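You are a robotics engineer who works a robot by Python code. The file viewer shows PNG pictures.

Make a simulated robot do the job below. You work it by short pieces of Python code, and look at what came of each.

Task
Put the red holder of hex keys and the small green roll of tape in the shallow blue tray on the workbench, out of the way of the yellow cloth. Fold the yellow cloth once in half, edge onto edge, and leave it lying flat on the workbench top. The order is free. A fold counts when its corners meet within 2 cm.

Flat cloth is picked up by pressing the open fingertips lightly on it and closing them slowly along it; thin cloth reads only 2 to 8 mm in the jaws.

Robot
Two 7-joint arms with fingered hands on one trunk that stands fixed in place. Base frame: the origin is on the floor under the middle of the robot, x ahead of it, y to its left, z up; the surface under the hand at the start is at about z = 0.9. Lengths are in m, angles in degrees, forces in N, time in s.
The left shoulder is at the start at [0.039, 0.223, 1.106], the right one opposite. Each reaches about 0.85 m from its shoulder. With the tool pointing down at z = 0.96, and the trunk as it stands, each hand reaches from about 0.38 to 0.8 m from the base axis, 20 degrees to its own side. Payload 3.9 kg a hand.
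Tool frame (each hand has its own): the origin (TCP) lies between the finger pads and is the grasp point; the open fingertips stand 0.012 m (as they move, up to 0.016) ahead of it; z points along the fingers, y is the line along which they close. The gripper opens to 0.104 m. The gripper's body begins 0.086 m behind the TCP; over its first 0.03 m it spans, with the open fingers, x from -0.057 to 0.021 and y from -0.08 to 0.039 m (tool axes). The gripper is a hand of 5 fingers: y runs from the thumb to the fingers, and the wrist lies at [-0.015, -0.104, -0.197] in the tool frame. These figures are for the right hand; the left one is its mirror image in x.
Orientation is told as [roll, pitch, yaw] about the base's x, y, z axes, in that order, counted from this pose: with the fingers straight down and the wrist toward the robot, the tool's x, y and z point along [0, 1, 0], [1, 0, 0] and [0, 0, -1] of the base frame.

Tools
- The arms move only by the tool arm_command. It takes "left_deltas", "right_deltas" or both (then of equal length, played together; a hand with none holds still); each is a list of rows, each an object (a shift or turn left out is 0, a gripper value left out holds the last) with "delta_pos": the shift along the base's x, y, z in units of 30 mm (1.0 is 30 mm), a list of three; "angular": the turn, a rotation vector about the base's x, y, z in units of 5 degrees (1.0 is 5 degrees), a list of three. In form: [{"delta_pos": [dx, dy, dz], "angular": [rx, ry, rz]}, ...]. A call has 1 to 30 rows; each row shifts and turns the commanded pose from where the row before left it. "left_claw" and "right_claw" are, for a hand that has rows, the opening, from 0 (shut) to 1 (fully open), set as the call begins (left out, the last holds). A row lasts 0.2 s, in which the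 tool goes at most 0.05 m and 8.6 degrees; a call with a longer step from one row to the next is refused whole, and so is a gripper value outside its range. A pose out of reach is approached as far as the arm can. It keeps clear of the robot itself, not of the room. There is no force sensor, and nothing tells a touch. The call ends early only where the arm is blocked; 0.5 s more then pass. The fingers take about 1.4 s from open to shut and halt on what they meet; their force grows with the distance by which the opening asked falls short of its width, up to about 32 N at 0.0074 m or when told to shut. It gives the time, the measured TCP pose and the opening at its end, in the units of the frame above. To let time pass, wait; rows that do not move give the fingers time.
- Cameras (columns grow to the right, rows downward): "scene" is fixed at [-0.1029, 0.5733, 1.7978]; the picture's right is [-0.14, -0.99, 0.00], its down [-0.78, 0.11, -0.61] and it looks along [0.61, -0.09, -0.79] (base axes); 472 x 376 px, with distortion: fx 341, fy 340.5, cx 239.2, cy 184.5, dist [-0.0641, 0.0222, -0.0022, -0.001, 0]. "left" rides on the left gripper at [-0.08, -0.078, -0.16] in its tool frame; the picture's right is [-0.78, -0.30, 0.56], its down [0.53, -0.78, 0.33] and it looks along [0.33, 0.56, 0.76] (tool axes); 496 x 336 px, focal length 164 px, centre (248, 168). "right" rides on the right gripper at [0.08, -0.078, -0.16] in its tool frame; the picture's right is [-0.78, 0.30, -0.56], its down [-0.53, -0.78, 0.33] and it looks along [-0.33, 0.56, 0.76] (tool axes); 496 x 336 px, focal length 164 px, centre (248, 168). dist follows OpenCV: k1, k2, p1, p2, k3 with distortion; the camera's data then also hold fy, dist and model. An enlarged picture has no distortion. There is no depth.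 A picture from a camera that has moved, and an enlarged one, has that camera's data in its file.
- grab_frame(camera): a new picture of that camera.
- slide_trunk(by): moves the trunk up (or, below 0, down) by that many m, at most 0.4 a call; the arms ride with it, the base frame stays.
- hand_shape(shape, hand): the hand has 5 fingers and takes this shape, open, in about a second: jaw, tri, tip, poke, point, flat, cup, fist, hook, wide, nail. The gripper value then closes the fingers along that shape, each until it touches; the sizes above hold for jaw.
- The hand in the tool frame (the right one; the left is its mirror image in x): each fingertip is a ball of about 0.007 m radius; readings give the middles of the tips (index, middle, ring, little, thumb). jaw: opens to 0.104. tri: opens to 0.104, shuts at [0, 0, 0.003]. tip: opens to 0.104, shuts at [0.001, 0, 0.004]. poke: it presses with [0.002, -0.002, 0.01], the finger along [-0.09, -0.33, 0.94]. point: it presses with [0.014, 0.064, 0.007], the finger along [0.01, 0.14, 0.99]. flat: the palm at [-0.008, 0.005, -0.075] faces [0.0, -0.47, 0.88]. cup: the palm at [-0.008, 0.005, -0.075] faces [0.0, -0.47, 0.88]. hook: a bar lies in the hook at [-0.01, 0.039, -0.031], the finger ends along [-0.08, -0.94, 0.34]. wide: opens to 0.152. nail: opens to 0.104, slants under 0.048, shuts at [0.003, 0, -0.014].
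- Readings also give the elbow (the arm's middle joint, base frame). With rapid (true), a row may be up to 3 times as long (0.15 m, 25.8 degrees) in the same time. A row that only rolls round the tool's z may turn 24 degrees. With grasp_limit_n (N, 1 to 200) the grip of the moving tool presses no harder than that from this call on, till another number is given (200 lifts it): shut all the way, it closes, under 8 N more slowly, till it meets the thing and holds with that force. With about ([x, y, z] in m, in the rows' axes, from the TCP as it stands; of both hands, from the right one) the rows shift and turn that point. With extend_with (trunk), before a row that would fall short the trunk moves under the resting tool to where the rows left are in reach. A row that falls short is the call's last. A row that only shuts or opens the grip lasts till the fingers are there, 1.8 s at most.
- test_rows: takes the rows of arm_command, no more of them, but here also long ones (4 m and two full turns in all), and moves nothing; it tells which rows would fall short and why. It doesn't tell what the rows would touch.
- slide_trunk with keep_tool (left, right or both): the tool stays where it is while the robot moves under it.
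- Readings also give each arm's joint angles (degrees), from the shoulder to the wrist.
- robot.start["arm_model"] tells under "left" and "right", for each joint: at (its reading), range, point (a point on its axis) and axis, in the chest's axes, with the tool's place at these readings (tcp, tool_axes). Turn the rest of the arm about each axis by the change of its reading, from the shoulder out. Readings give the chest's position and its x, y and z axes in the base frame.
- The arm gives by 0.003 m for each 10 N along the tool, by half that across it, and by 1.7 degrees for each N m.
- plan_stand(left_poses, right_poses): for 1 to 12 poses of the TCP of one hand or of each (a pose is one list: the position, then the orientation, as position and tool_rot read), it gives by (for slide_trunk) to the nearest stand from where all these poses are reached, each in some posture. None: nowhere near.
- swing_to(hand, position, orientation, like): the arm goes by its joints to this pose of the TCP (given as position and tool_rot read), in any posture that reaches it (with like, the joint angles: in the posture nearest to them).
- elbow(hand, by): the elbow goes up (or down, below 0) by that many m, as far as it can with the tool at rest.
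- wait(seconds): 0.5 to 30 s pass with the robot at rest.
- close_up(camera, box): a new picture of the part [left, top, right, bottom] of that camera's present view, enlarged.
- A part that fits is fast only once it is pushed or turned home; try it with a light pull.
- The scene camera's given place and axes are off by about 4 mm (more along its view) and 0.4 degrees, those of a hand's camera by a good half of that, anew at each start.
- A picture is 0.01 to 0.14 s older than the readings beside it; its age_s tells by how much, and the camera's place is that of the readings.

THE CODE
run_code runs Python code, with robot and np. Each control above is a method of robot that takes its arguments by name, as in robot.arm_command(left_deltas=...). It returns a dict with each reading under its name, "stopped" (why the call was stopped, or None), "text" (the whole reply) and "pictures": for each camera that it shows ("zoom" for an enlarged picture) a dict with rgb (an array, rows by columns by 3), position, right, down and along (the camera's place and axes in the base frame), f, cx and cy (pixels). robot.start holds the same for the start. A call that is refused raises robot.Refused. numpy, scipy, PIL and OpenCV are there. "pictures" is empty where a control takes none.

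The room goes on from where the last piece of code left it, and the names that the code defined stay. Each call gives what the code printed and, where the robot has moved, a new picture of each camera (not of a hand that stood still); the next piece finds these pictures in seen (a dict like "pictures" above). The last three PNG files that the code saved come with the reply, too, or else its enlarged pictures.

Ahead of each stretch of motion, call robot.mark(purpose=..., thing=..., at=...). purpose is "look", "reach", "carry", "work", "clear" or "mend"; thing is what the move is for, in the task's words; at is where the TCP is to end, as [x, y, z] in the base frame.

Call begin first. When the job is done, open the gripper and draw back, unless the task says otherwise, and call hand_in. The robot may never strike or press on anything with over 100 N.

Request:
begin()

```text
The code runs in /workdir/runs/start0.
clock: 0.0
left_position: [0.33, 0.4203, 1.1631]
left_tool_rot: [0.1, 0.0, 0.0]
left_width: 0.1037
left_shape: jaw
left_fingertips: [[-0.0058, 0.0577, 0.0029], [0.0108, 0.0586, 0.0035], [0.0289, 0.0602, -0.0006], [0.0431, 0.0564, -0.0195], [0.0002, -0.0584, 0.0022]]
left_joint angles: [10.1, 93.8, 48.2, 113.7, 99.3, -102.8, 27.2]
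left_elbow: [0.0498, 0.5501, 1.1409]
right_position: [0.4347, 0.0339, 1.1418]
right_tool_rot: [-0.1, 0.0, -0.1]
right_width: 0.1037
right_shape: jaw
right_fingertips: [[0.0053, 0.0576, 0.0036], [-0.011, 0.0589, 0.0041], [-0.0283, 0.0583, 0.0004], [-0.043, 0.0569, -0.0186], [0.0001, -0.0596, 0.0027]]
right_joint angles: [119.6, 11.8, -72.6, 98.1, -101.1, 105.9, -97.2]
right_elbow: [0.335, -0.2713, 1.2416]
trunk travel left (down, up): [-0.225, 0.166]
chest position: [-0.0002, 0.0034, 1.1089]
chest axes: [[0.9949, 0.0, -0.1006], [-0.0002, 1.0, -0.0021], [0.1006, 0.0021, 0.9949]]
at 0 s; pictures: scene, right, left
```

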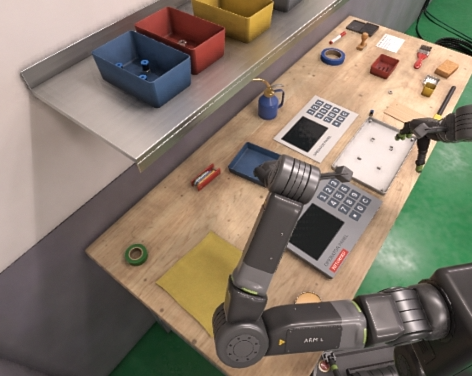

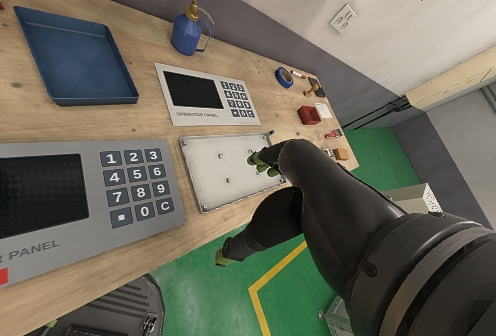

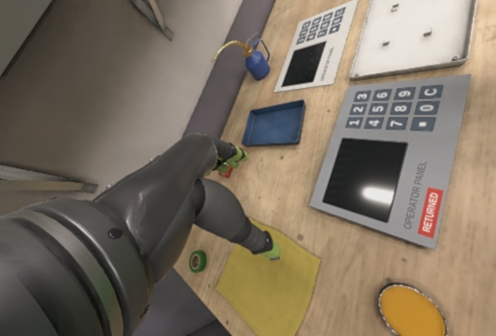

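```python
import json
print(robot.start.keys())
for k,v in robot.start['pictures'].items():
    print(k,{a:b for a,b in v.items() if a!='rgb'})
print(json.dumps(robot.start['arm_model']))
from PIL import Image
def sv(p,name,s=1):
    im=Image.fromarray(np.asarray(p['rgb']).astype(np.uint8))
    if s!=1: im=im.resize((im.width*s,im.height*s),Image.BICUBIC)
    im.save(name)
r=robot.close_up(camera='scene',box=[80,130,320,370]); z1=r['pictures']['zoom']; print({a:b for a,b in z1.items() if a!='rgb'}, z1['rgb'].shape)
r=robot.close_up(camera='left',box=[150,90,380,336]); z2=r['pictures']['zoom']; print({a:b for a,b in z2.items() if a!='rgb'}, z2['rgb'].shape)
sv(robot.start['pictures']['scene'],'s.png',3); sv(z1,'z1.png'); sv(z2,'z2.png')
```

```text
dict_keys(['stopped', 'text', 'clock', 'left_position', 'left_tool_rot', 'left_width', 'left_shape', 'left_fingertips', 'left_joint angles', 'left_elbow', 'right_position', 'right_tool_rot', 'right_width', 'right_shape', 'right_fingertips', 'right_joint angles', 'right_elbow', 'trunk travel left (down, up)', 'chest position', 'chest axes', 'pictures', 'arm_model'])
scene {'position': array([-0.1029,  0.5733,  1.7978]), 'right': array([-0.1404, -0.9901,  0.    ]), 'down': array([-0.7811,  0.1108, -0.6146]), 'along': array([ 0.6085, -0.0863, -0.7889]), 'f': 341.0, 'cx': 239.2, 'cy': 184.5, 'fy': 340.5, 'dist': array([-0.0641,  0.0222, -0.0022, -0.001 ,  0.    ]), 'model': 'radial', 'age_s': 0.059}
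right {'position': array([0.3564, 0.1139, 1.3018]), 'right': array([ 0.2958, -0.7754,  0.5579]), 'down': array([-0.7768, -0.5352, -0.3321]), 'along': array([ 0.556 , -0.3351, -0.7606]), 'f': 163.7, 'cx': 248.0, 'cy': 168.0, 'age_s': 0.026}
left {'position': array([0.2499, 0.3387, 1.3232]), 'right': array([-0.2965, -0.7763, -0.5562]), 'down': array([-0.7767,  0.5348, -0.3325]), 'along': array([ 0.5557,  0.3334, -0.7616]), 'f': 163.7, 'cx': 248.0, 'cy': 168.0, 'age_s': 0.015}
{"left": {"at": [10.08, 93.84, 48.19, 113.73, 99.32, -102.8, 27.23], "range": [[-66.0, 170.0], [-23.0, 147.0], [-147.0, 147.0], [2.0, 144.0], [-164.0, 164.0], [-115.0, 115.0], [-172.0, 172.0]], "point": [[0.0393, 0.1512, 0.0009], [0.0393, 0.2207, 0.001], [0.0381, 0.3188, 0.0077], [0.0459, 0.5465, 0.0403], [0.097, 0.5209, 0.1209], [0.1969, 0.4287, 0.2752], [0.2343, 0.4288, 0.2348]], "axis": [[0.0002, -1.0, -0.0021], [0.9845, -0.0002, 0.1756], [0.012, -0.9976, -0.068], [0.8506, 0.0459, -0.5238], [-0.4861, 0.4487, -0.7499], [-0.3358, -0.8881, -0.3138], [-0.6791, -0.0025, 0.734]], "slides": [false, false, false, false, false, false, false], "tcp": [0.3207, 0.4143, 0.0894], "tool_axes": [[0.0, 1.0, 0.0034], [0.9949, -0.0003, 0.1007], [0.1007, 0.0034, -0.9949]]}, "right": {"at": [119.63, 11.82, -72.62, 98.11, -101.08, 105.94, -97.2], "range": [[-66.0, 170.0], [-23.0, 147.0], [-147.0, 147.0], [2.0, 144.0], [-164.0, 164.0], [-115.0, 115.0], [-172.0, 172.0]], "point": [[0.0394, -0.1559, 0.0002], [0.0394, -0.2254, 0.0001], [0.123, -0.2456, 0.0477], [0.3185, -0.2741, 0.1658], [0.3259, -0.1833, 0.2041], [0.3057, 0.0127, 0.263], [0.343, 0.0128, 0.2227]], "axis": [[0.0002, -1.0, -0.0021], [0.4949, 0.0019, -0.8689], [0.8506, -0.2057, 0.484], [-0.5254, -0.2942, 0.7984], [-0.0983, 0.953, 0.2865], [-0.7284, 0.1272, -0.6733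], [0.679, 0.0026, -0.7341]], "slides": [false, false, false, false, false, false, false], "tcp": [0.4294, 0.0283, 0.0773], "tool_axes": [[-0.0003, 1.0, 0.0032], [0.9949, 0.0, 0.1005], [0.1005, 0.0032, -0.9949]]}}
{'position': array([-0.1029,  0.5733,  1.7978]), 'right': array([-0.1404, -0.9901,  0.    ]), 'down': array([-0.7811,  0.1108, -0.6146]), 'along': array([ 0.6085, -0.0863, -0.7889]), 'f': 519.4, 'cx': 297.6, 'cy': 83.9, 'age_s': 0.059} (376, 472, 3)
{'position': array([0.2499, 0.3387, 1.3232]), 'right': array([-0.2965, -0.7763, -0.5562]), 'down': array([-0.7767,  0.5348, -0.3325]), 'along': array([ 0.5557,  0.3334, -0.7616]), 'f': 223.6, 'cx': 224.8, 'cy': 106.5, 'age_s': 0.015} (336, 496, 3)
at 0 s; pictures: s.png, z1.png, z2.png
```

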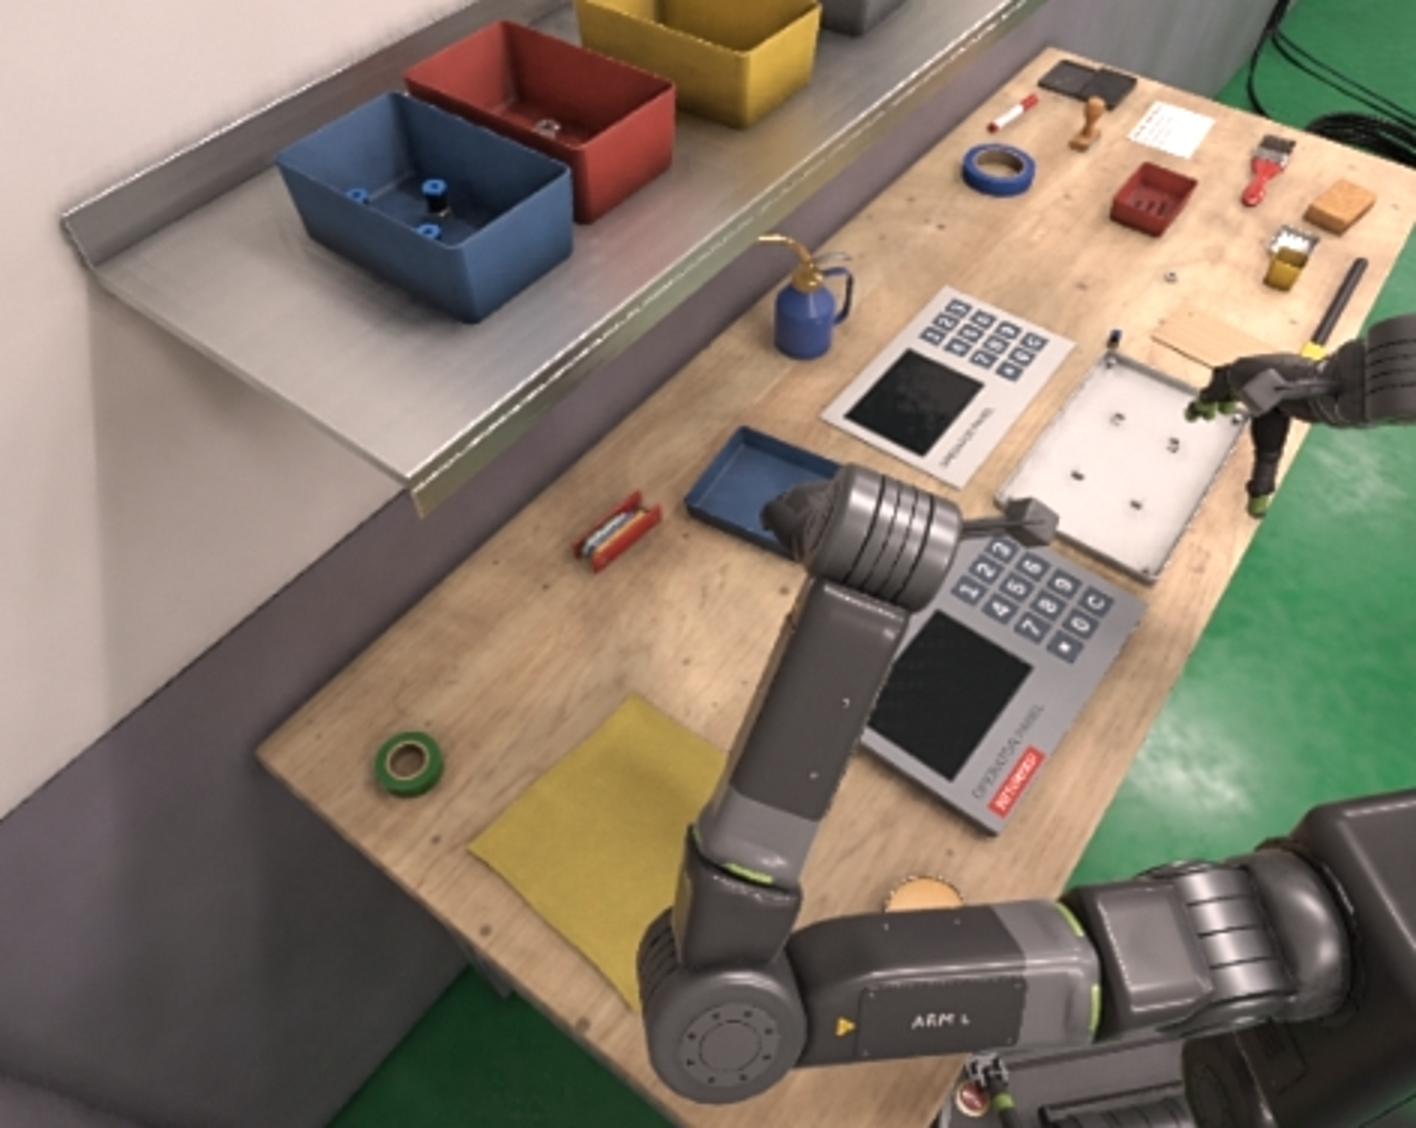

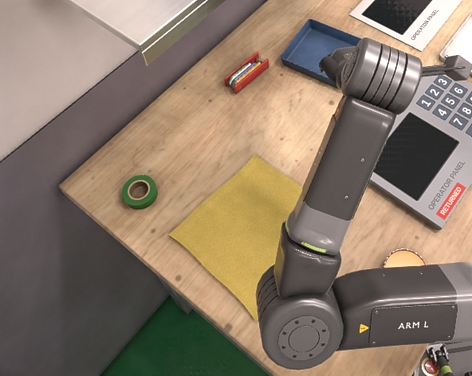

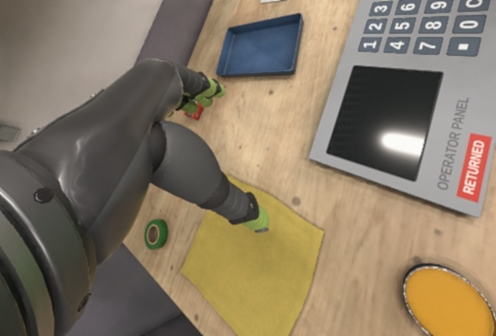

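```python
import cv2
def ray(p,u,v):
    f=p['f']; fy=p.get('fy',f)
    if 'dist' in p and p['dist'] is not None:
        K=np.array([[f,0,p['cx']],[0,fy,p['cy']],[0,0,1.]])
        x,y=cv2.undistortPoints(np.array([[[u,v]]],float),K,np.array(p['dist'])).ravel()
    else: x,y=(u-p['cx'])/f,(v-p['cy'])/fy
    d=np.array(p['along'])+x*np.array(p['right'])+y*np.array(p['down'])
    return np.array(p['position']),d/np.linalg.norm(d)
def onz(p,u,v,z=0.9):
    o,d=ray(p,u,v); return o+d*(z-o[2])/d[2]
def tri(*obs):
    A=np.zeros((3,3));b=np.zeros(3)
    R=[ray(*o) for o in obs]
    for o,d in R:
        M=np.eye(3)-np.outer(d,d);A+=M;b+=M@o
    x=np.linalg.solve(A,b)
    return x,[float(np.linalg.norm(np.cross(x-o,d))) for o,d in R]
def proj(p,X):
    X=np.array(X,float)-p['position']; c=np.array([X@p['right'],X@p['down'],X@p['along']])
    x,y=c[0]/c[2],c[1]/c[2]
    if 'dist' in p:
        k1,k2,p1,p2,k3=p['dist'];r2=x*x+y*y;s=1+k1*r2+k2*r2*r2+k3*r2**3
        x,y=x*s+2*p1*x*y+p2*(r2+2*x*x),y*s+p1*(r2+2*y*y)+2*p2*x*y
    return np.array([p['cx']+p['f']*x,p['cy']+p.get('fy',p['f'])*y])
def zoom(cam,box,name=None,s=2):
    z=robot.close_up(camera=cam,box=[int(b) for b in box])['pictures']['zoom']
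    if name: sv(z,name,s)
    return z
np.set_printoptions(precision=4,suppress=True)
zk=zoom('scene',[175,150,245,206],'a.png')
zt=zoom('scene',[105,228,175,284],'b.png')
zb=zoom('scene',[215,130,295,194],'c.png')
```

```text
at 0 s; pictures: a.png, b.png, c.png
```

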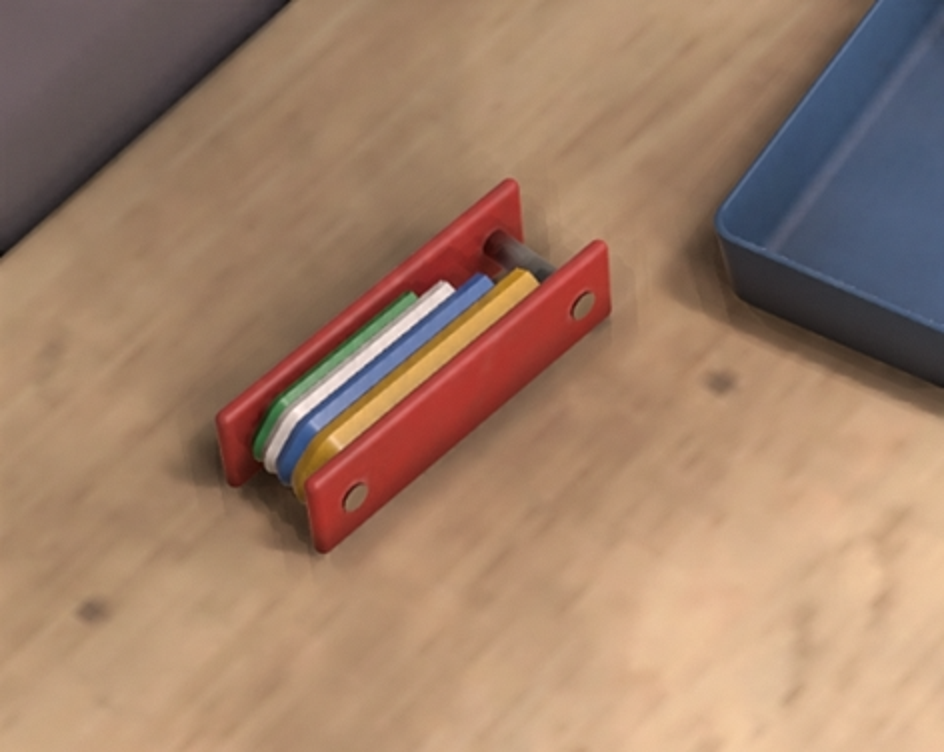

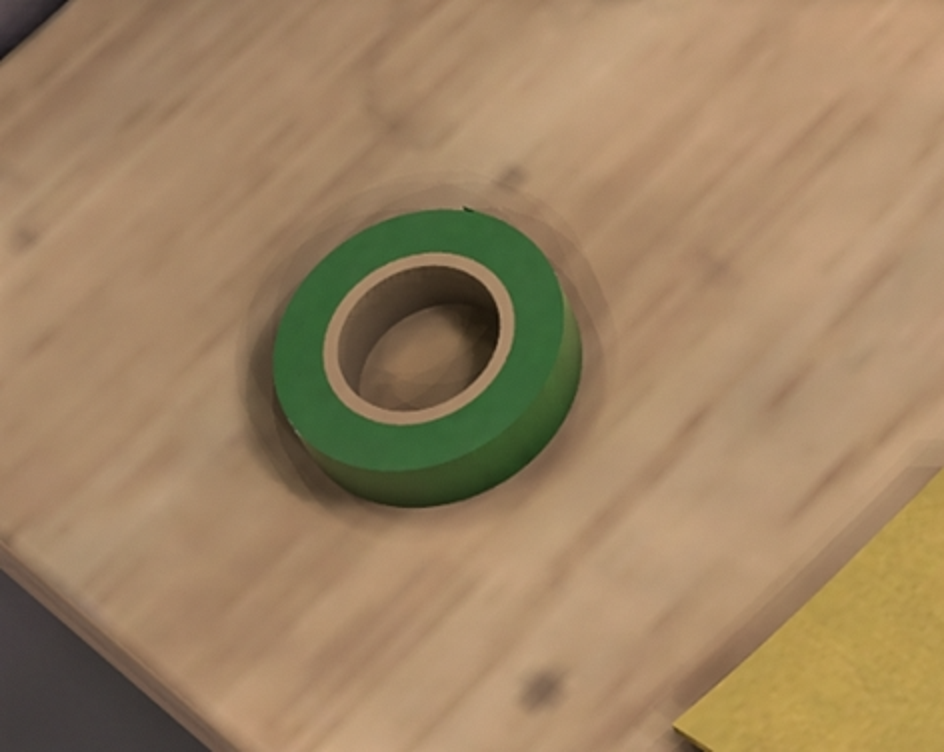

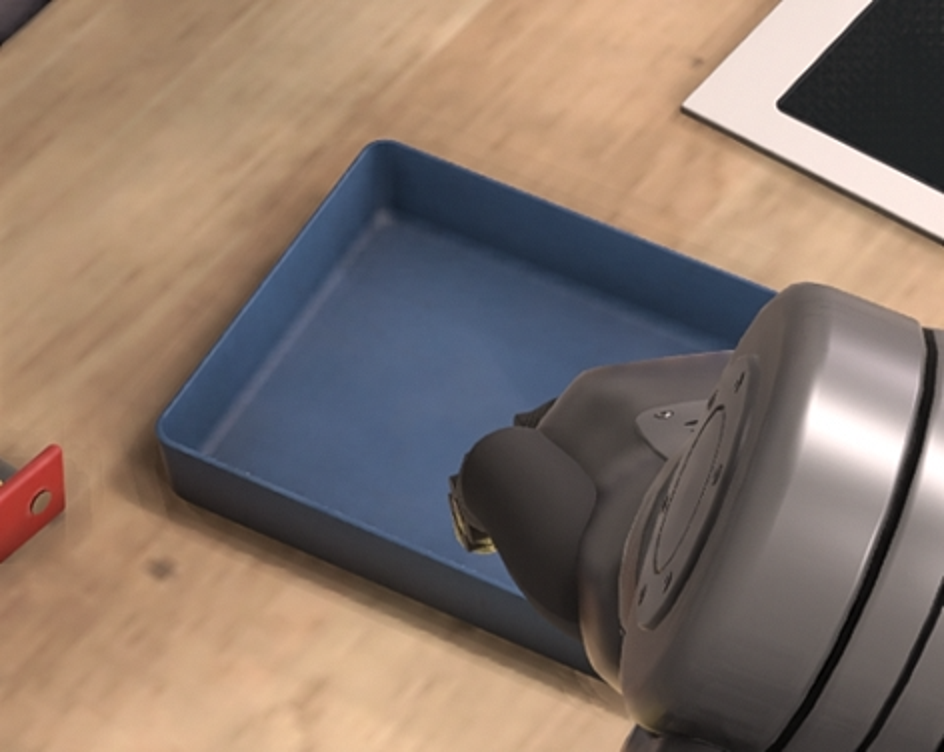

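```python
zl1=zoom('left',[205,205,345,300],'a.png')
zl2=zoom('left',[225,80,345,161],'b.png')
zr1=zoom('right',[0,0,190,129],'c.png')
for z in (zl1,zl2,zr1): print(z['f'],z['cx'],z['cy'])
```

```text
578.9 152.5 -130.9
676.5 95.1 364.3
426.3 646.0 437.6
at 0 s; pictures: a.png, b.png, c.png
```

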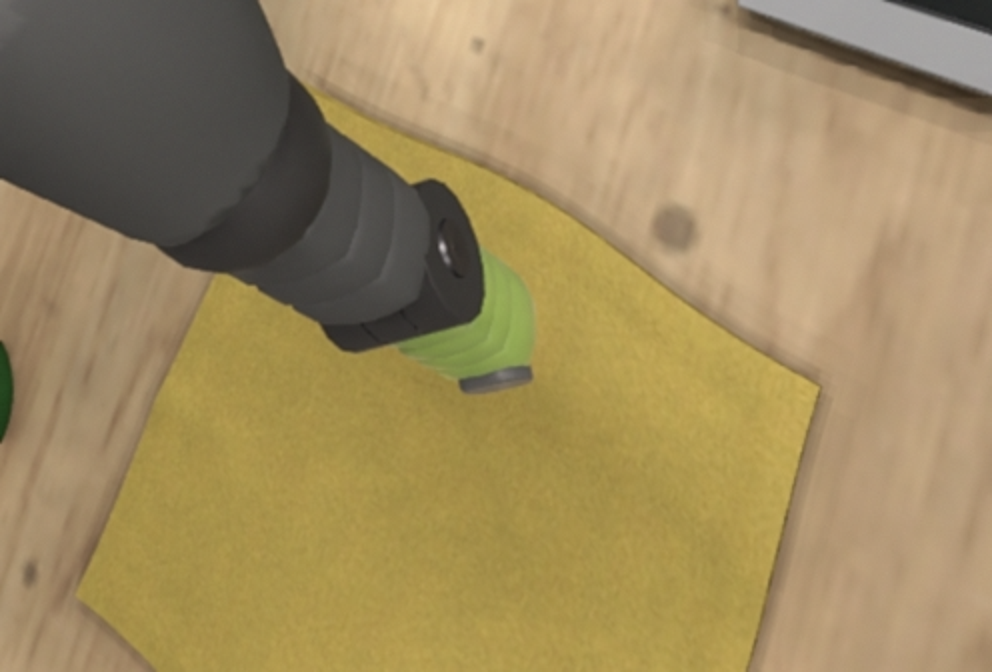

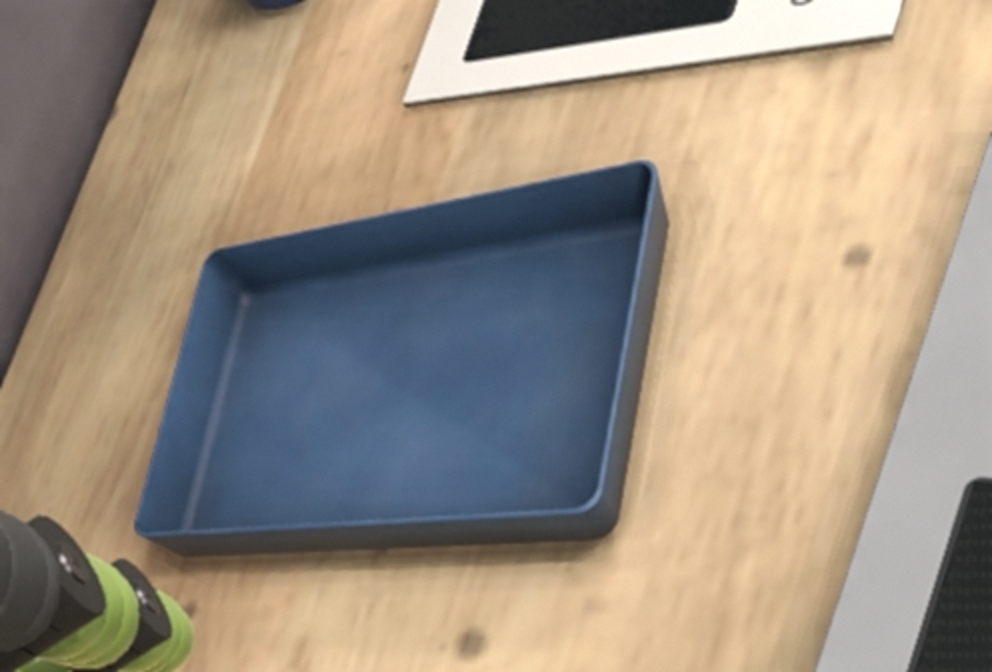

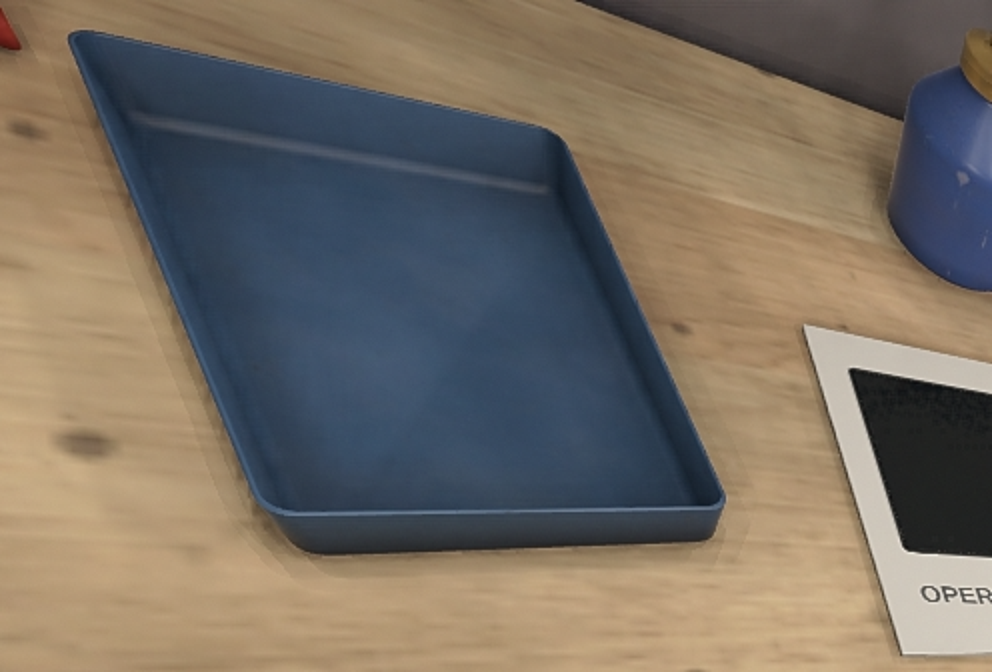

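```python
def P(z,u,v,s=2): return (z,(u+.5)/s-.5,(v+.5)/s-.5)
S=robot.start['pictures']['scene'];L=robot.start['pictures']['left'];R=robot.start['pictures']['right']
print('panel corner',tri(P(zb,682,108),P(zl2,404,103),P(zr1,804,325)))
print('tray FL rim',tri(P(zb,160,432),P(zl2,137,530),P(zr1,72,34)))
print('tray FR rim',tri(P(zb,378,142),P(zl2,211,255),P(zr1,557,131)))
print('tray NL rim',tri(P(zl2,595,507),P(zr1,266,508)))
print('tray NR rim',tri(P(zl2,650,163),P(zr1,724,505)))
print('knot',tri(P(zl2,471,642),P(zr1,84,443)))
print('knot2',tri(P(zb,160,570),P(zr1,22,128)))
print('cloth corner',tri(P(zt,673,728),P(zl1,77,596)))
print('knot',tri(P(zt,542,689),P(zl1,30,573)))
zc=zoom('scene',[145,220,265,346],'a.png')
zl3=zoom('left',[195,250,335,336],'b.png')
sv(L,'c.png',3)
```

```text
panel corner (array([0.768 , 0.321 , 0.9085]), [0.0064465343166584714, 0.0040999794617654906, 0.0058514303439220336])
tray FL rim (array([0.6306, 0.5019, 0.938 ]), [0.007537004875006094, 0.0036835185021181437, 0.006928260571496177])
tray FR rim (array([0.7402, 0.4228, 0.9355]), [0.006211471535227816, 0.004292099915190348, 0.005181591626395329])
tray NL rim (array([0.5057, 0.3441, 0.9453]), [0.0013518833898389388, 0.0013518833898389876])
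tray NR rim (array([0.6125, 0.266 , 0.9426]), [0.002523684324770468, 0.0025236843247705546])
knot (array([0.506 , 0.4034, 0.9171]), [0.0019888648364587086, 0.0019888648364588604])
knot2 (array([0.6041, 0.5077, 0.9097]), [0.006632605331271303, 0.00663260533127135])
cloth corner (array([0.2721, 0.7469, 0.9122]), [0.005188819187655055, 0.005188819187654946])
knot (array([0.2861, 0.7748, 0.908 ]), [0.005176187546068936, 0.005176187546068986])
at 0 s; pictures: a.png, b.png, c.png
```

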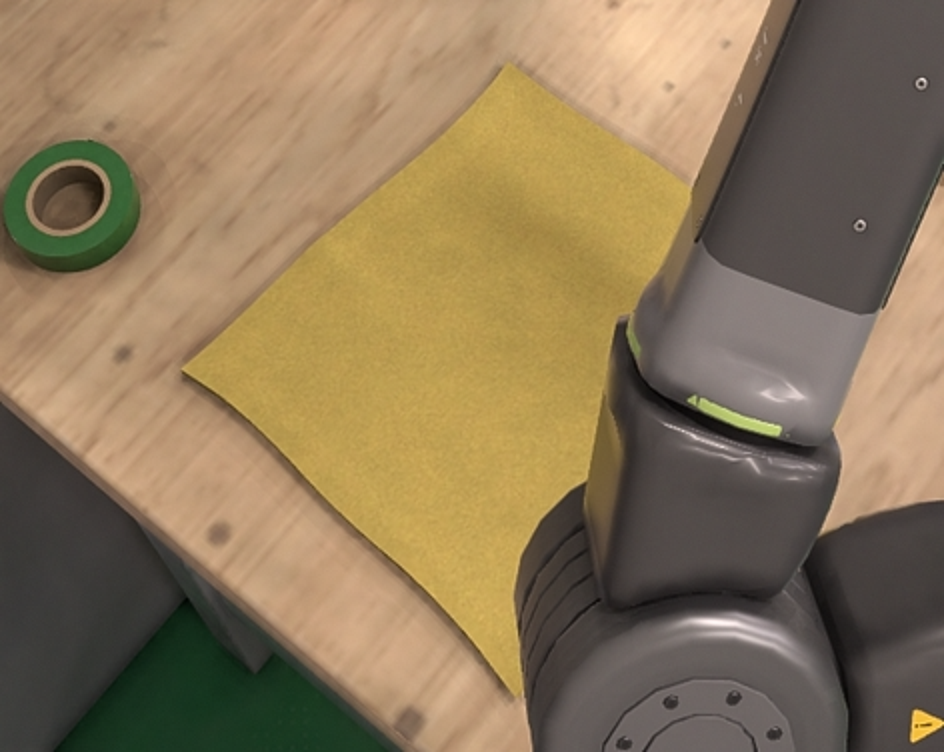

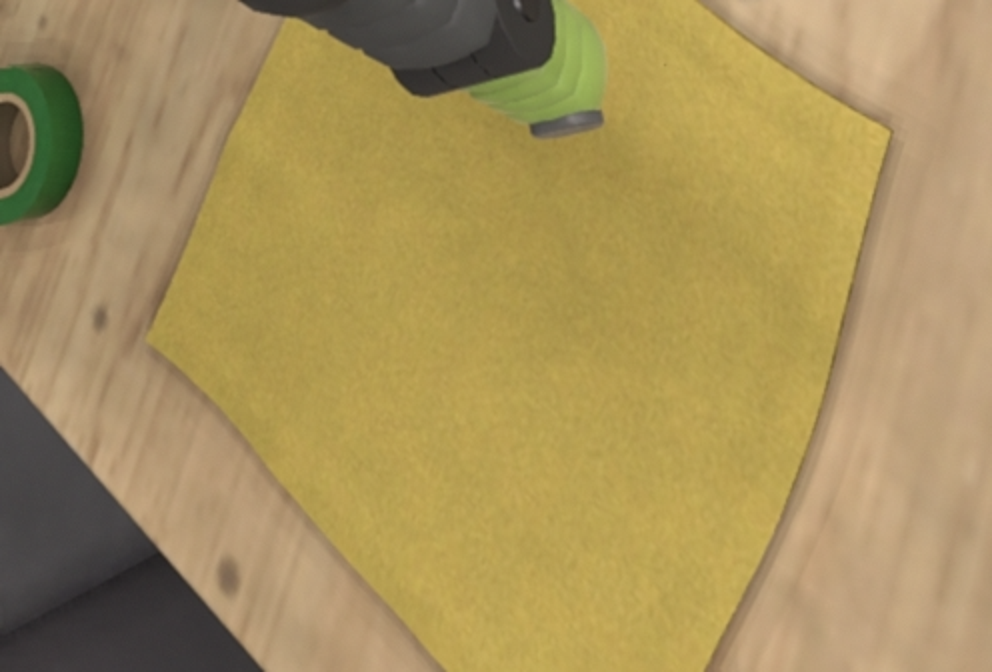

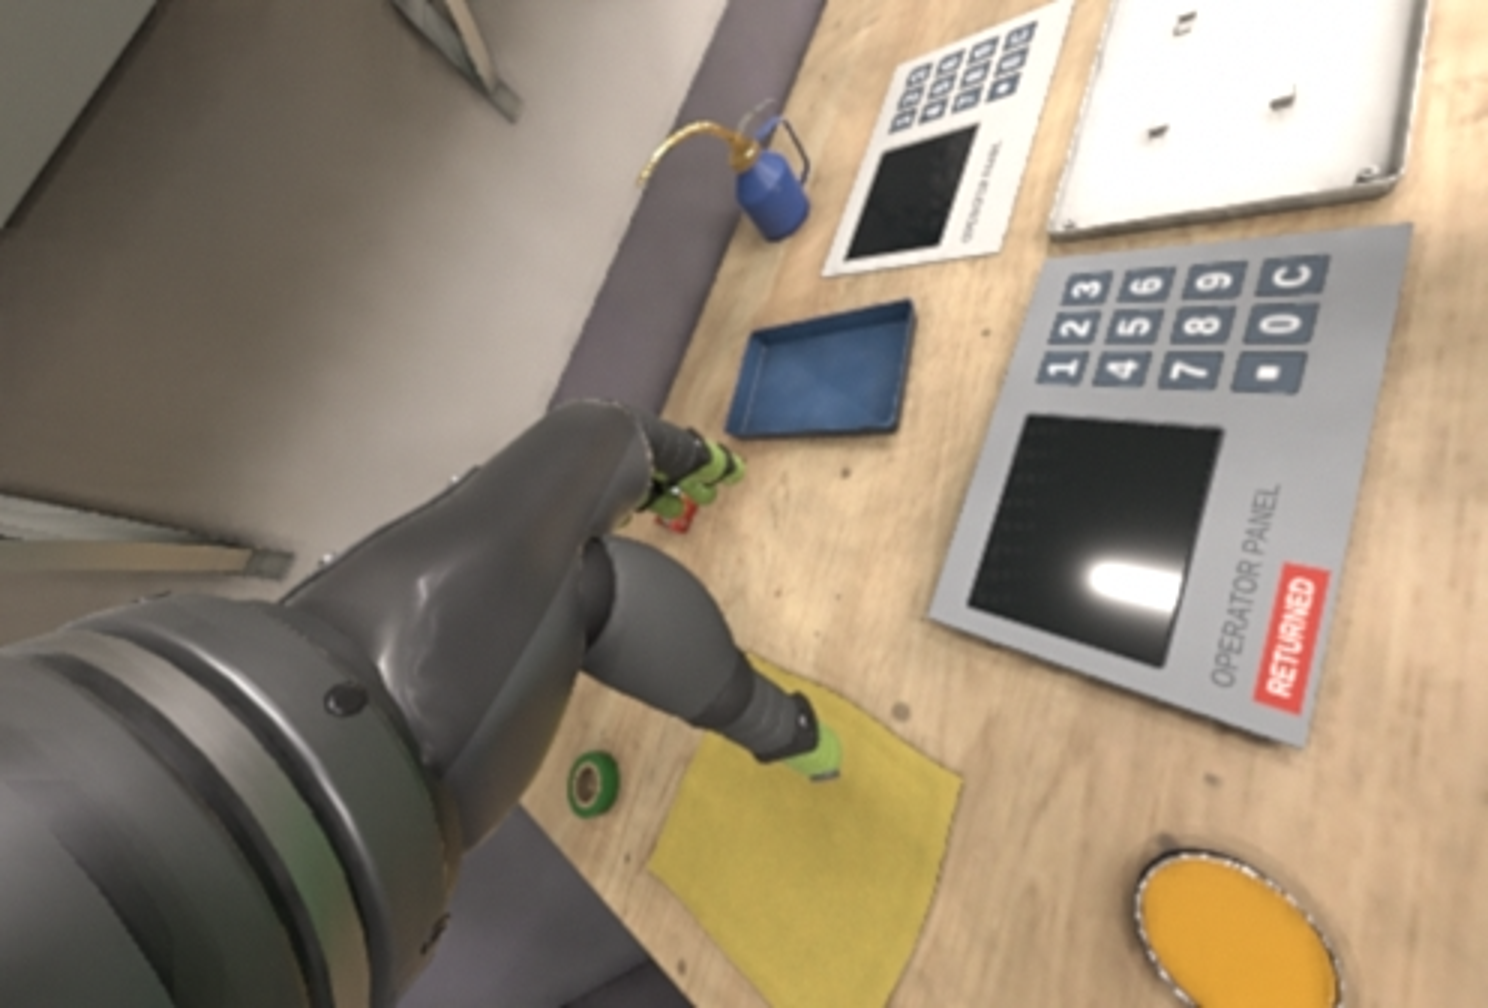

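```python
def mosaic(cam,n=4,box=None):
    W,H=(472,376) if cam=='scene' else (496,336)
    out=[]
    x0,y0,x1,y1=box or (0,0,W,H)
    w,h=W/n,H/n
    xs=np.linspace(x0,max(x0,x1-w),max(1,int(np.ceil((x1-x0)/w*1.05))))
    ys=np.linspace(y0,max(y0,y1-h),max(1,int(np.ceil((y1-y0)/h*1.05))))
    for y in ys:
        for x in xs:
            out.append(robot.close_up(camera=cam,box=[int(x),int(y),int(x+w),int(y+h)])['pictures']['zoom'])
    return out
def projN(p,X):
    X=X-p['position']; cz=X@p['along']; x=(X@p['right'])/cz;y=(X@p['down'])/cz
    if 'dist' in p:
        k1,k2,p1,p2,k3=p['dist'];r2=x*x+y*y;s=1+k1*r2+k2*r2*r2+k3*r2**3
        x,y=x*s+2*p1*x*y+p2*(r2+2*x*x),y*s+p1*(r2+2*y*y)+2*p2*x*y
    u=p['cx']+p['f']*x; v=p['cy']+p.get('fy',p['f'])*y
    u=np.where(cz>0,u,-1e4)
    return u,v
def ortho(ps,z,xr,yr,res=0.001):
    # rows: x decreasing, cols: y decreasing
    xs=np.arange(xr[1],xr[0],-res);ys=np.arange(yr[1],yr[0],-res)
    X,Y=np.meshgrid(xs,ys,indexing='ij');G=np.stack([X,Y,np.full_like(X,z)],-1)
    img=np.zeros(X.shape+(3,),np.uint8);best=np.zeros(X.shape)
    for p in ps:
        u,v=projN(p,G);H,W=p['rgb'].shape[:2]
        m=np.minimum(np.minimum(u,W-u),np.minimum(v,H-v))
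        im=cv2.remap(np.asarray(p['rgb']).astype(np.uint8),(u-.5).astype(np.float32),(v-.5).astype(np.float32),cv2.INTER_LINEAR)
        k=m>best;img[k]=im[k];best[k]=m[k]
    return img
def grid(img,xr,yr,res=0.001,step=0.1):
    img=img.copy()
    for x in np.arange(np.ceil(xr[0]/step)*step,xr[1],step):
        r=int(round((xr[1]-x)/res));cv2.line(img,(0,r),(img.shape[1],r),(0,255,255),1);cv2.putText(img,'x%.2f'%x,(2,r-3),0,0.45,(255,255,255),1)
    for y in np.arange(np.ceil(yr[0]/step)*step,yr[1],step):
        c=int(round((yr[1]-y)/res));cv2.line(img,(c,0),(c,img.shape[0]),(0,255,255),1);cv2.putText(img,'y%.2f'%y,(c+2,14),0,0.45,(255,255,255),1)
    return img
MS=mosaic('scene',4,(60,60,472,376));ML=mosaic('left',3,(160,0,496,336));MR=mosaic('right',3,(0,0,340,300))
xr=(-0.05,0.95);yr=(-0.15,1.0)
OS=ortho(MS,0.912,xr,yr);OL=ortho(ML,0.912,xr,yr);OR=ortho(MR,0.912,xr,yr)
for n,o in zip('abc',(OS,OL,OR)): Image.fromarray(grid(o,xr,yr)).save(n+'.png')
```

```text
at 0 s; pictures: a.png, b.png, c.png
```

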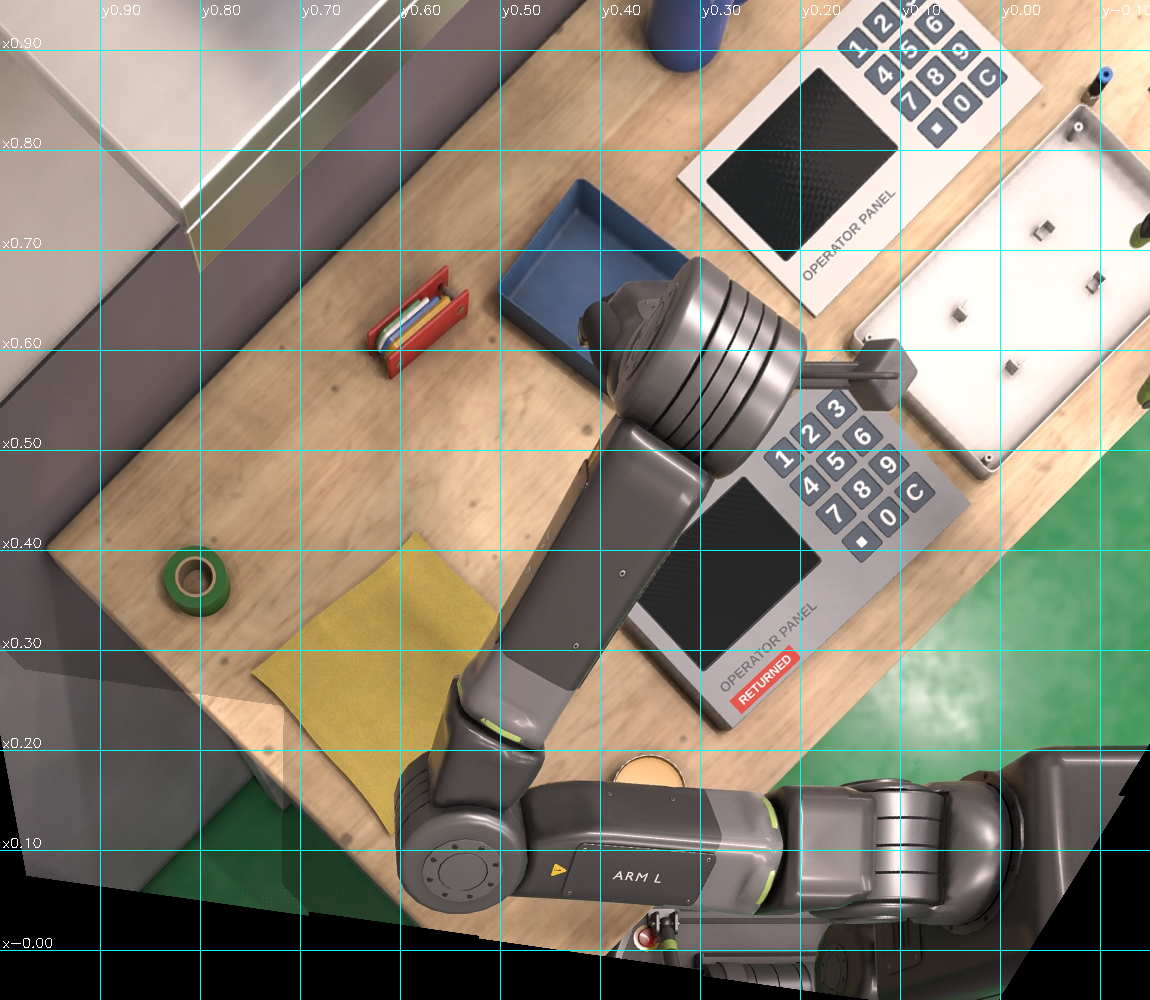

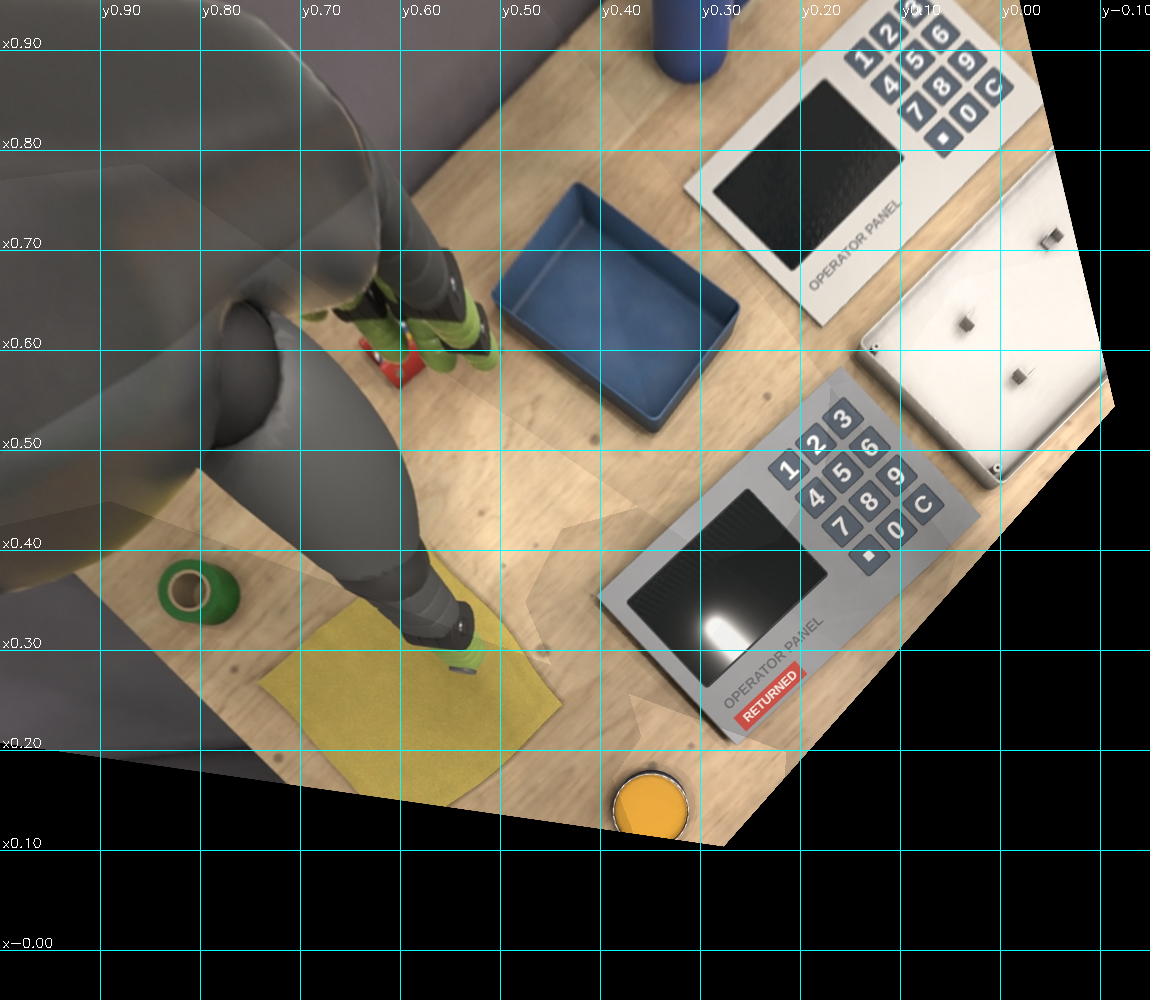

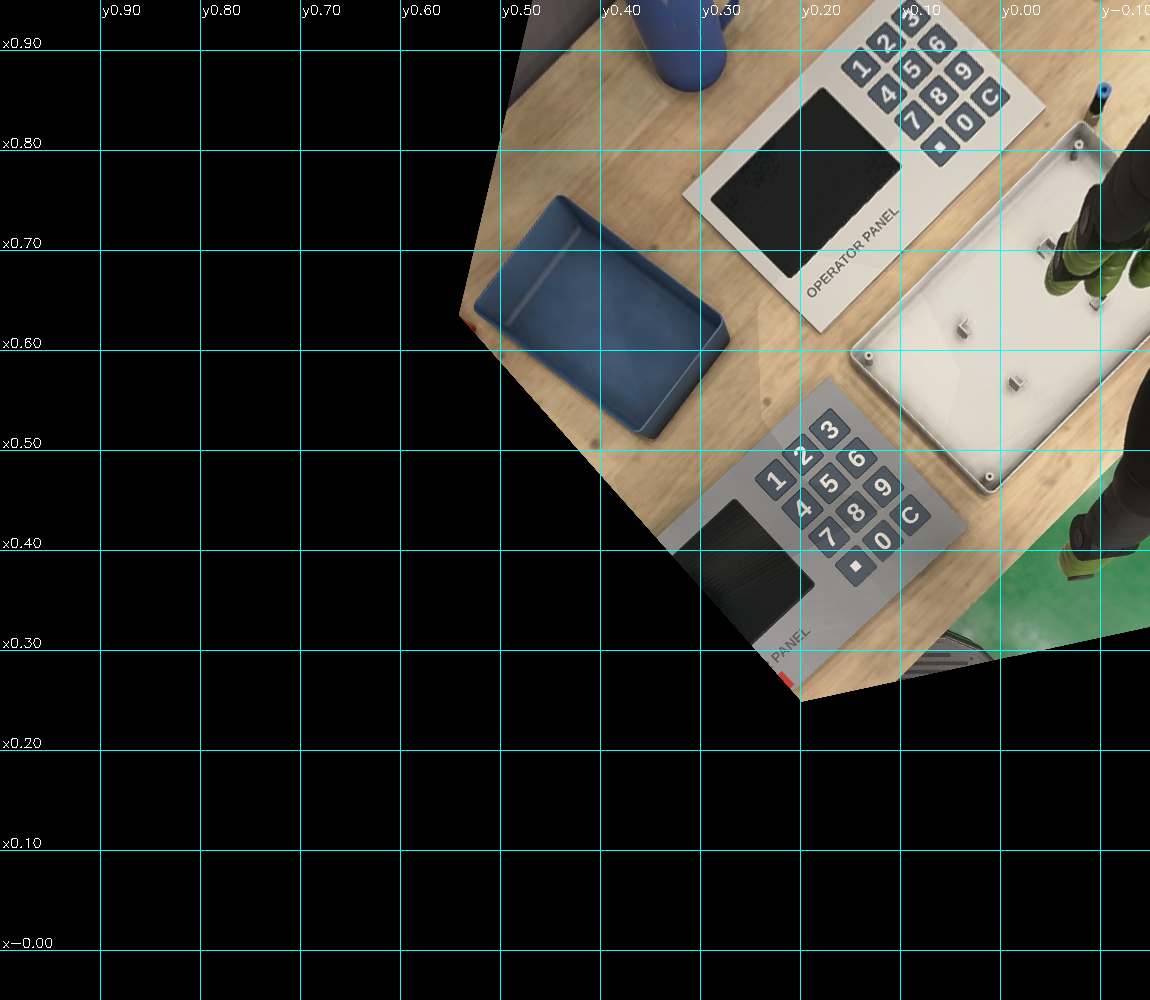

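```python
from scipy.optimize import least_squares
from scipy.spatial.transform import Rotation as Rot
def hp(img):
    g=cv2.cvtColor(img,cv2.COLOR_RGB2GRAY).astype(np.float32)
    g=np.log(g+20)
    return cv2.GaussianBlur(g,(0,0),1.2)-cv2.GaussianBlur(g,(0,0),6)
def match(A,B,xr,yr,z,res=0.001,h=18,sr=28,step=22,th=0.8):
    a,b=hp(A),hp(B);out=[]
    va=cv2.erode((A.sum(2)>0).astype(np.uint8),np.ones((15,15)));vb=cv2.erode((B.sum(2)>0).astype(np.uint8),np.ones((15,15)))
    for r in range(h+sr,a.shape[0]-h-sr,step):
        for c in range(h+sr,a.shape[1]-h-sr,step):
            if not va[r-h:r+h+1,c-h:c+h+1].all() or not vb[r-h:r+h+1,c-h:c+h+1].all(): continue
            t=a[r-h:r+h+1,c-h:c+h+1]
            gx=cv2.Sobel(t,cv2.CV_32F,1,0)[1:-1,1:-1];gy=cv2.Sobel(t,cv2.CV_32F,0,1)[1:-1,1:-1]
            ev=np.linalg.eigvalsh([[ (gx*gx).sum(),(gx*gy).sum()],[(gx*gy).sum(),(gy*gy).sum()]])
            if ev[0]<0.15*ev[1] or t.std()<0.004: continue
            m=cv2.matchTemplate(b[r-h-sr:r+h+sr+1,c-h-sr:c+h+sr+1],t,cv2.TM_CCOEFF_NORMED)
            i,j=np.unravel_index(m.argmax(),m.shape)
            if m[i,j]<th or i in(0,2*sr) or j in (0,2*sr): continue
            di=(m[i-1,j]-m[i+1,j])/(2*(m[i-1,j]-2*m[i,j]+m[i+1,j]));dj=(m[i,j-1]-m[i,j+1])/(2*(m[i,j-1]-2*m[i,j]+m[i,j+1]))
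            col=A[r-h:r+h+1,c-h:c+h+1].reshape(-1,3).astype(float)
            wood=np.mean((col[:,0]>col[:,2]*1.15)&(col[:,0]<col[:,2]*1.9)&(col[:,0]>col[:,1]*1.08)&(col[:,0]>90))>0.97
            out.append((np.array([xr[1]-r*res,yr[1]-c*res,z]),np.array([xr[1]-(r+i+di-sr)*res,yr[1]-(c+j+dj-sr)*res,z]),wood,m[i,j]))
    return out
mSL=match(OS,OL,xr,yr,0.912,th=0.75);mSR=match(OS,OR,xr,yr,0.912,th=0.75);mLR=match(OL,OR,xr,yr,0.912,th=0.75)
for m in (mSL,mSR,mLR): print(len(m),sum(k[2] for k in m))
def axes(p): return np.stack([p['right'],p['down'],p['along']],1)
views={'S':('scene',S),'L':('left',L),'R':('right',R)}
pairs=[('S','L',mSL),('S','R',mSR),('L','R',mLR)]
def solve(pairs,x0=None):
    idx={'scene':0,'left':6,'right':12}
    def cam(x,v):
        n,p=views[v];q=x[idx[n]:idx[n]+6];A=axes(p)
        return p['position']+A@q[:3], A@Rot.from_rotvec(q[3:]).as_matrix()@np.linalg.inv(A)
    D=[]
    for a,b,m in pairs:
        if not m: continue
        da=np.array([k[0] for k in m])-views[a][1]['position'];db=np.array([k[1] for k in m])-views[b][1]['position']
        D.append((a,b,da,db,np.array([k[2] for k in m])))
    def res(x,raw=False):
        r=[]
        for a,b,da,db,w in D:
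            oa,Ra=cam(x,a);ob,Rb=cam(x,b);A_=da@Ra.T;B_=db@Rb.T
            pa=oa+A_*((x[18]-oa[2])/A_[:,2])[:,None];pb=ob+B_*((x[18]-ob[2])/B_[:,2])[:,None]
            n=np.cross(A_,B_);n/=np.linalg.norm(n,axis=1)[:,None]
            r+= [(pa-pb)[w][:,:2].ravel(),(n@(oa-ob))[~w]]
        r=np.concatenate(r)
        if raw: return r
        r=r/0.0007; r=np.sign(r)*np.sqrt(np.log1p(r*r))
        sg=np.array([.003,.003,.005,.005,.005,.005]+[.002,.002,.003,.003,.003,.003]*2)
        return np.concatenate([r,x[:18]/sg])
    if x0 is None: x0=np.r_[np.zeros(18),0.912]
    s=least_squares(res,x0,x_scale=0.003)
    cov=np.linalg.inv(s.jac.T@s.jac)
    rr=res(s.x,True);print('med res',np.median(abs(rr)),'n',len(rr),'z',s.x[18],'+-',cov[18,18]**.5)
    print(s.x[:18].reshape(3,6))
    return s.x
cal=solve(pairs)
```

```text
282 91
192 36
213 49
med res 0.00014593141423815595 n 863 z 0.9114392192499815 +- 0.003423273544362315
[[ 0.0058  0.0023  0.0003 -0.0062  0.0028  0.0006]
 [-0.0008  0.0013  0.0001 -0.0014  0.0021  0.0032]
 [ 0.0001 -0.0023  0.0003 -0.0004  0.0008  0.0001]]
at 0 s; pictures: none, as the robot has not moved
```

```python
def fix(p,n,x=None):
    x=cal if x is None else x
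    q=x[{'scene':0,'left':6,'right':12}[n]:][:6];A=axes(p);B=A@Rot.from_rotvec(q[3:]).as_matrix()
    o=dict(p);o['position']=p['position']+A@q[:3];o['right'],o['down'],o['along']=B[:,0],B[:,1],B[:,2];return o
def Q(z,n,u,v,s=2): return (fix(z,n),(u+.5)/s,(v+.5)/s)
ZT=cal[18]
print('panel corner',tri(Q(zb,'scene',682,108),Q(zl2,'left',404,103),Q(zr1,'right',804,325)))
print('tray FL rim',tri(Q(zb,'scene',160,432),Q(zl2,'left',137,530),Q(zr1,'right',72,34)))
print('tray FR rim',tri(Q(zb,'scene',378,142),Q(zl2,'left',211,255),Q(zr1,'right',557,131)))
print('tray NL rim',tri(Q(zl2,'left',595,507),Q(zr1,'right',266,508)))
print('tray NR rim',tri(Q(zl2,'left',650,163),Q(zr1,'right',724,505)))
print('cloth B',tri(Q(zc,'scene',182,370),Q(zl3,'left',146,340)))
print('cloth A',onz(*Q(zc,'scene',509,62),ZT+.003),'C',onz(*Q(zc,'scene',515,697),ZT+.003),'D',onz(*Q(zl3,'left',891,130),ZT+.003))
# holder
for nm,uv in dict(nl_bot=(322,552),nr_bot=(610,315),fl_bot=(234,486)).items(): print(nm,onz(*Q(zk,'scene',*uv),ZT))
for h in (0.02,0.025,0.03):
    print(h,[onz(*Q(zk,'scene',*uv),ZT+h) for uv in [(310,482),(604,241),(514,179),(218,413)]])
for h in (0.015,0.019,0.022):
    print(h,onz(*Q(zt,'scene',419,338),ZT+h),[onz(*Q(zt,'scene',*uv),ZT+h) for uv in [(274,360),(564,315),(445,209),(392,471)]])
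print('tape bottom front',onz(*Q(zt,'scene',412,507),ZT))
zl4=zoom('left',[170,240,230,281],'a.png')
MSf=[fix(p,'scene') for p in MS];MLf=[fix(p,'left') for p in ML]
xr2=(0.05,0.8);yr2=(0.2,0.95)
Image.fromarray(grid(ortho(MSf,ZT,xr2,yr2,0.0008),xr2,yr2,0.0008)).save('b.png')
Image.fromarray(grid(ortho(MLf,ZT,xr2,yr2,0.0008),xr2,yr2,0.0008)).save('c.png')
```

```text
panel corner (array([0.7558, 0.3176, 0.9139]), [0.0006245574149813771, 5.916844108223426e-05, 0.0006700258860511038])
tray FL rim (array([0.623 , 0.4967, 0.9411]), [0.00033513486464173175, 0.0004319778440028345, 0.0006713231465817624])
tray FR rim (array([0.7293, 0.4179, 0.9399]), [0.0006499975929818216, 0.0007641496977227666, 0.0013392206917968248])
tray NL rim (array([0.5074, 0.3457, 0.9417]), [0.0006362342974178971, 0.0006362342974178834])
tray NR rim (array([0.6149, 0.2667, 0.9389]), [0.0003650093030731826, 0.00036500930307319795])
cloth B (array([0.2663, 0.7401, 0.9163]), [0.00026677427446650915, 0.0002667742744666109])
cloth A [0.4064 0.5771 0.9144] C [0.1056 0.6025 0.9144] D [0.2444 0.4386 0.9144]
nl_bot [0.5596 0.602  0.9114]
nr_bot [0.6232 0.5254 0.9114]
fl_bot [0.5826 0.6218 0.9114]
0.02 [array([0.5657, 0.6026, 0.9314]), array([0.6305, 0.5253, 0.9314]), array([0.654 , 0.5454, 0.9314]), array([0.5897, 0.6231, 0.9314])]
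0.025 [array([0.5618, 0.6024, 0.9364]), array([0.6263, 0.5255, 0.9364]), array([0.6496, 0.5455, 0.9364]), array([0.5857, 0.6228, 0.9364])]
0.03 [array([0.5579, 0.6022, 0.9414]), array([0.622 , 0.5258, 0.9414]), array([0.6452, 0.5456, 0.9414]), array([0.5817, 0.6224, 0.9414])]
0.015 [0.3557 0.7925 0.9264] [array([0.3549, 0.8227, 0.9264]), array([0.3567, 0.7621, 0.9264]), array([0.3859, 0.7882, 0.9264]), array([0.3257, 0.7968, 0.9264])]
0.019 [0.3535 0.7915 0.9304] [array([0.3527, 0.8215, 0.9304]), array([0.3546, 0.7612, 0.9304]), array([0.3836, 0.7872, 0.9304]), array([0.3237, 0.7957, 0.9304])]
0.022 [0.352  0.7907 0.9334] [array([0.3511, 0.8206, 0.9334]), array([0.353 , 0.7605, 0.9334]), array([0.3819, 0.7864, 0.9334]), array([0.3223, 0.795 , 0.9334])]
tape bottom front [0.3243 0.7962 0.9114]
at 0 s; pictures: a.png, b.png, c.png
```

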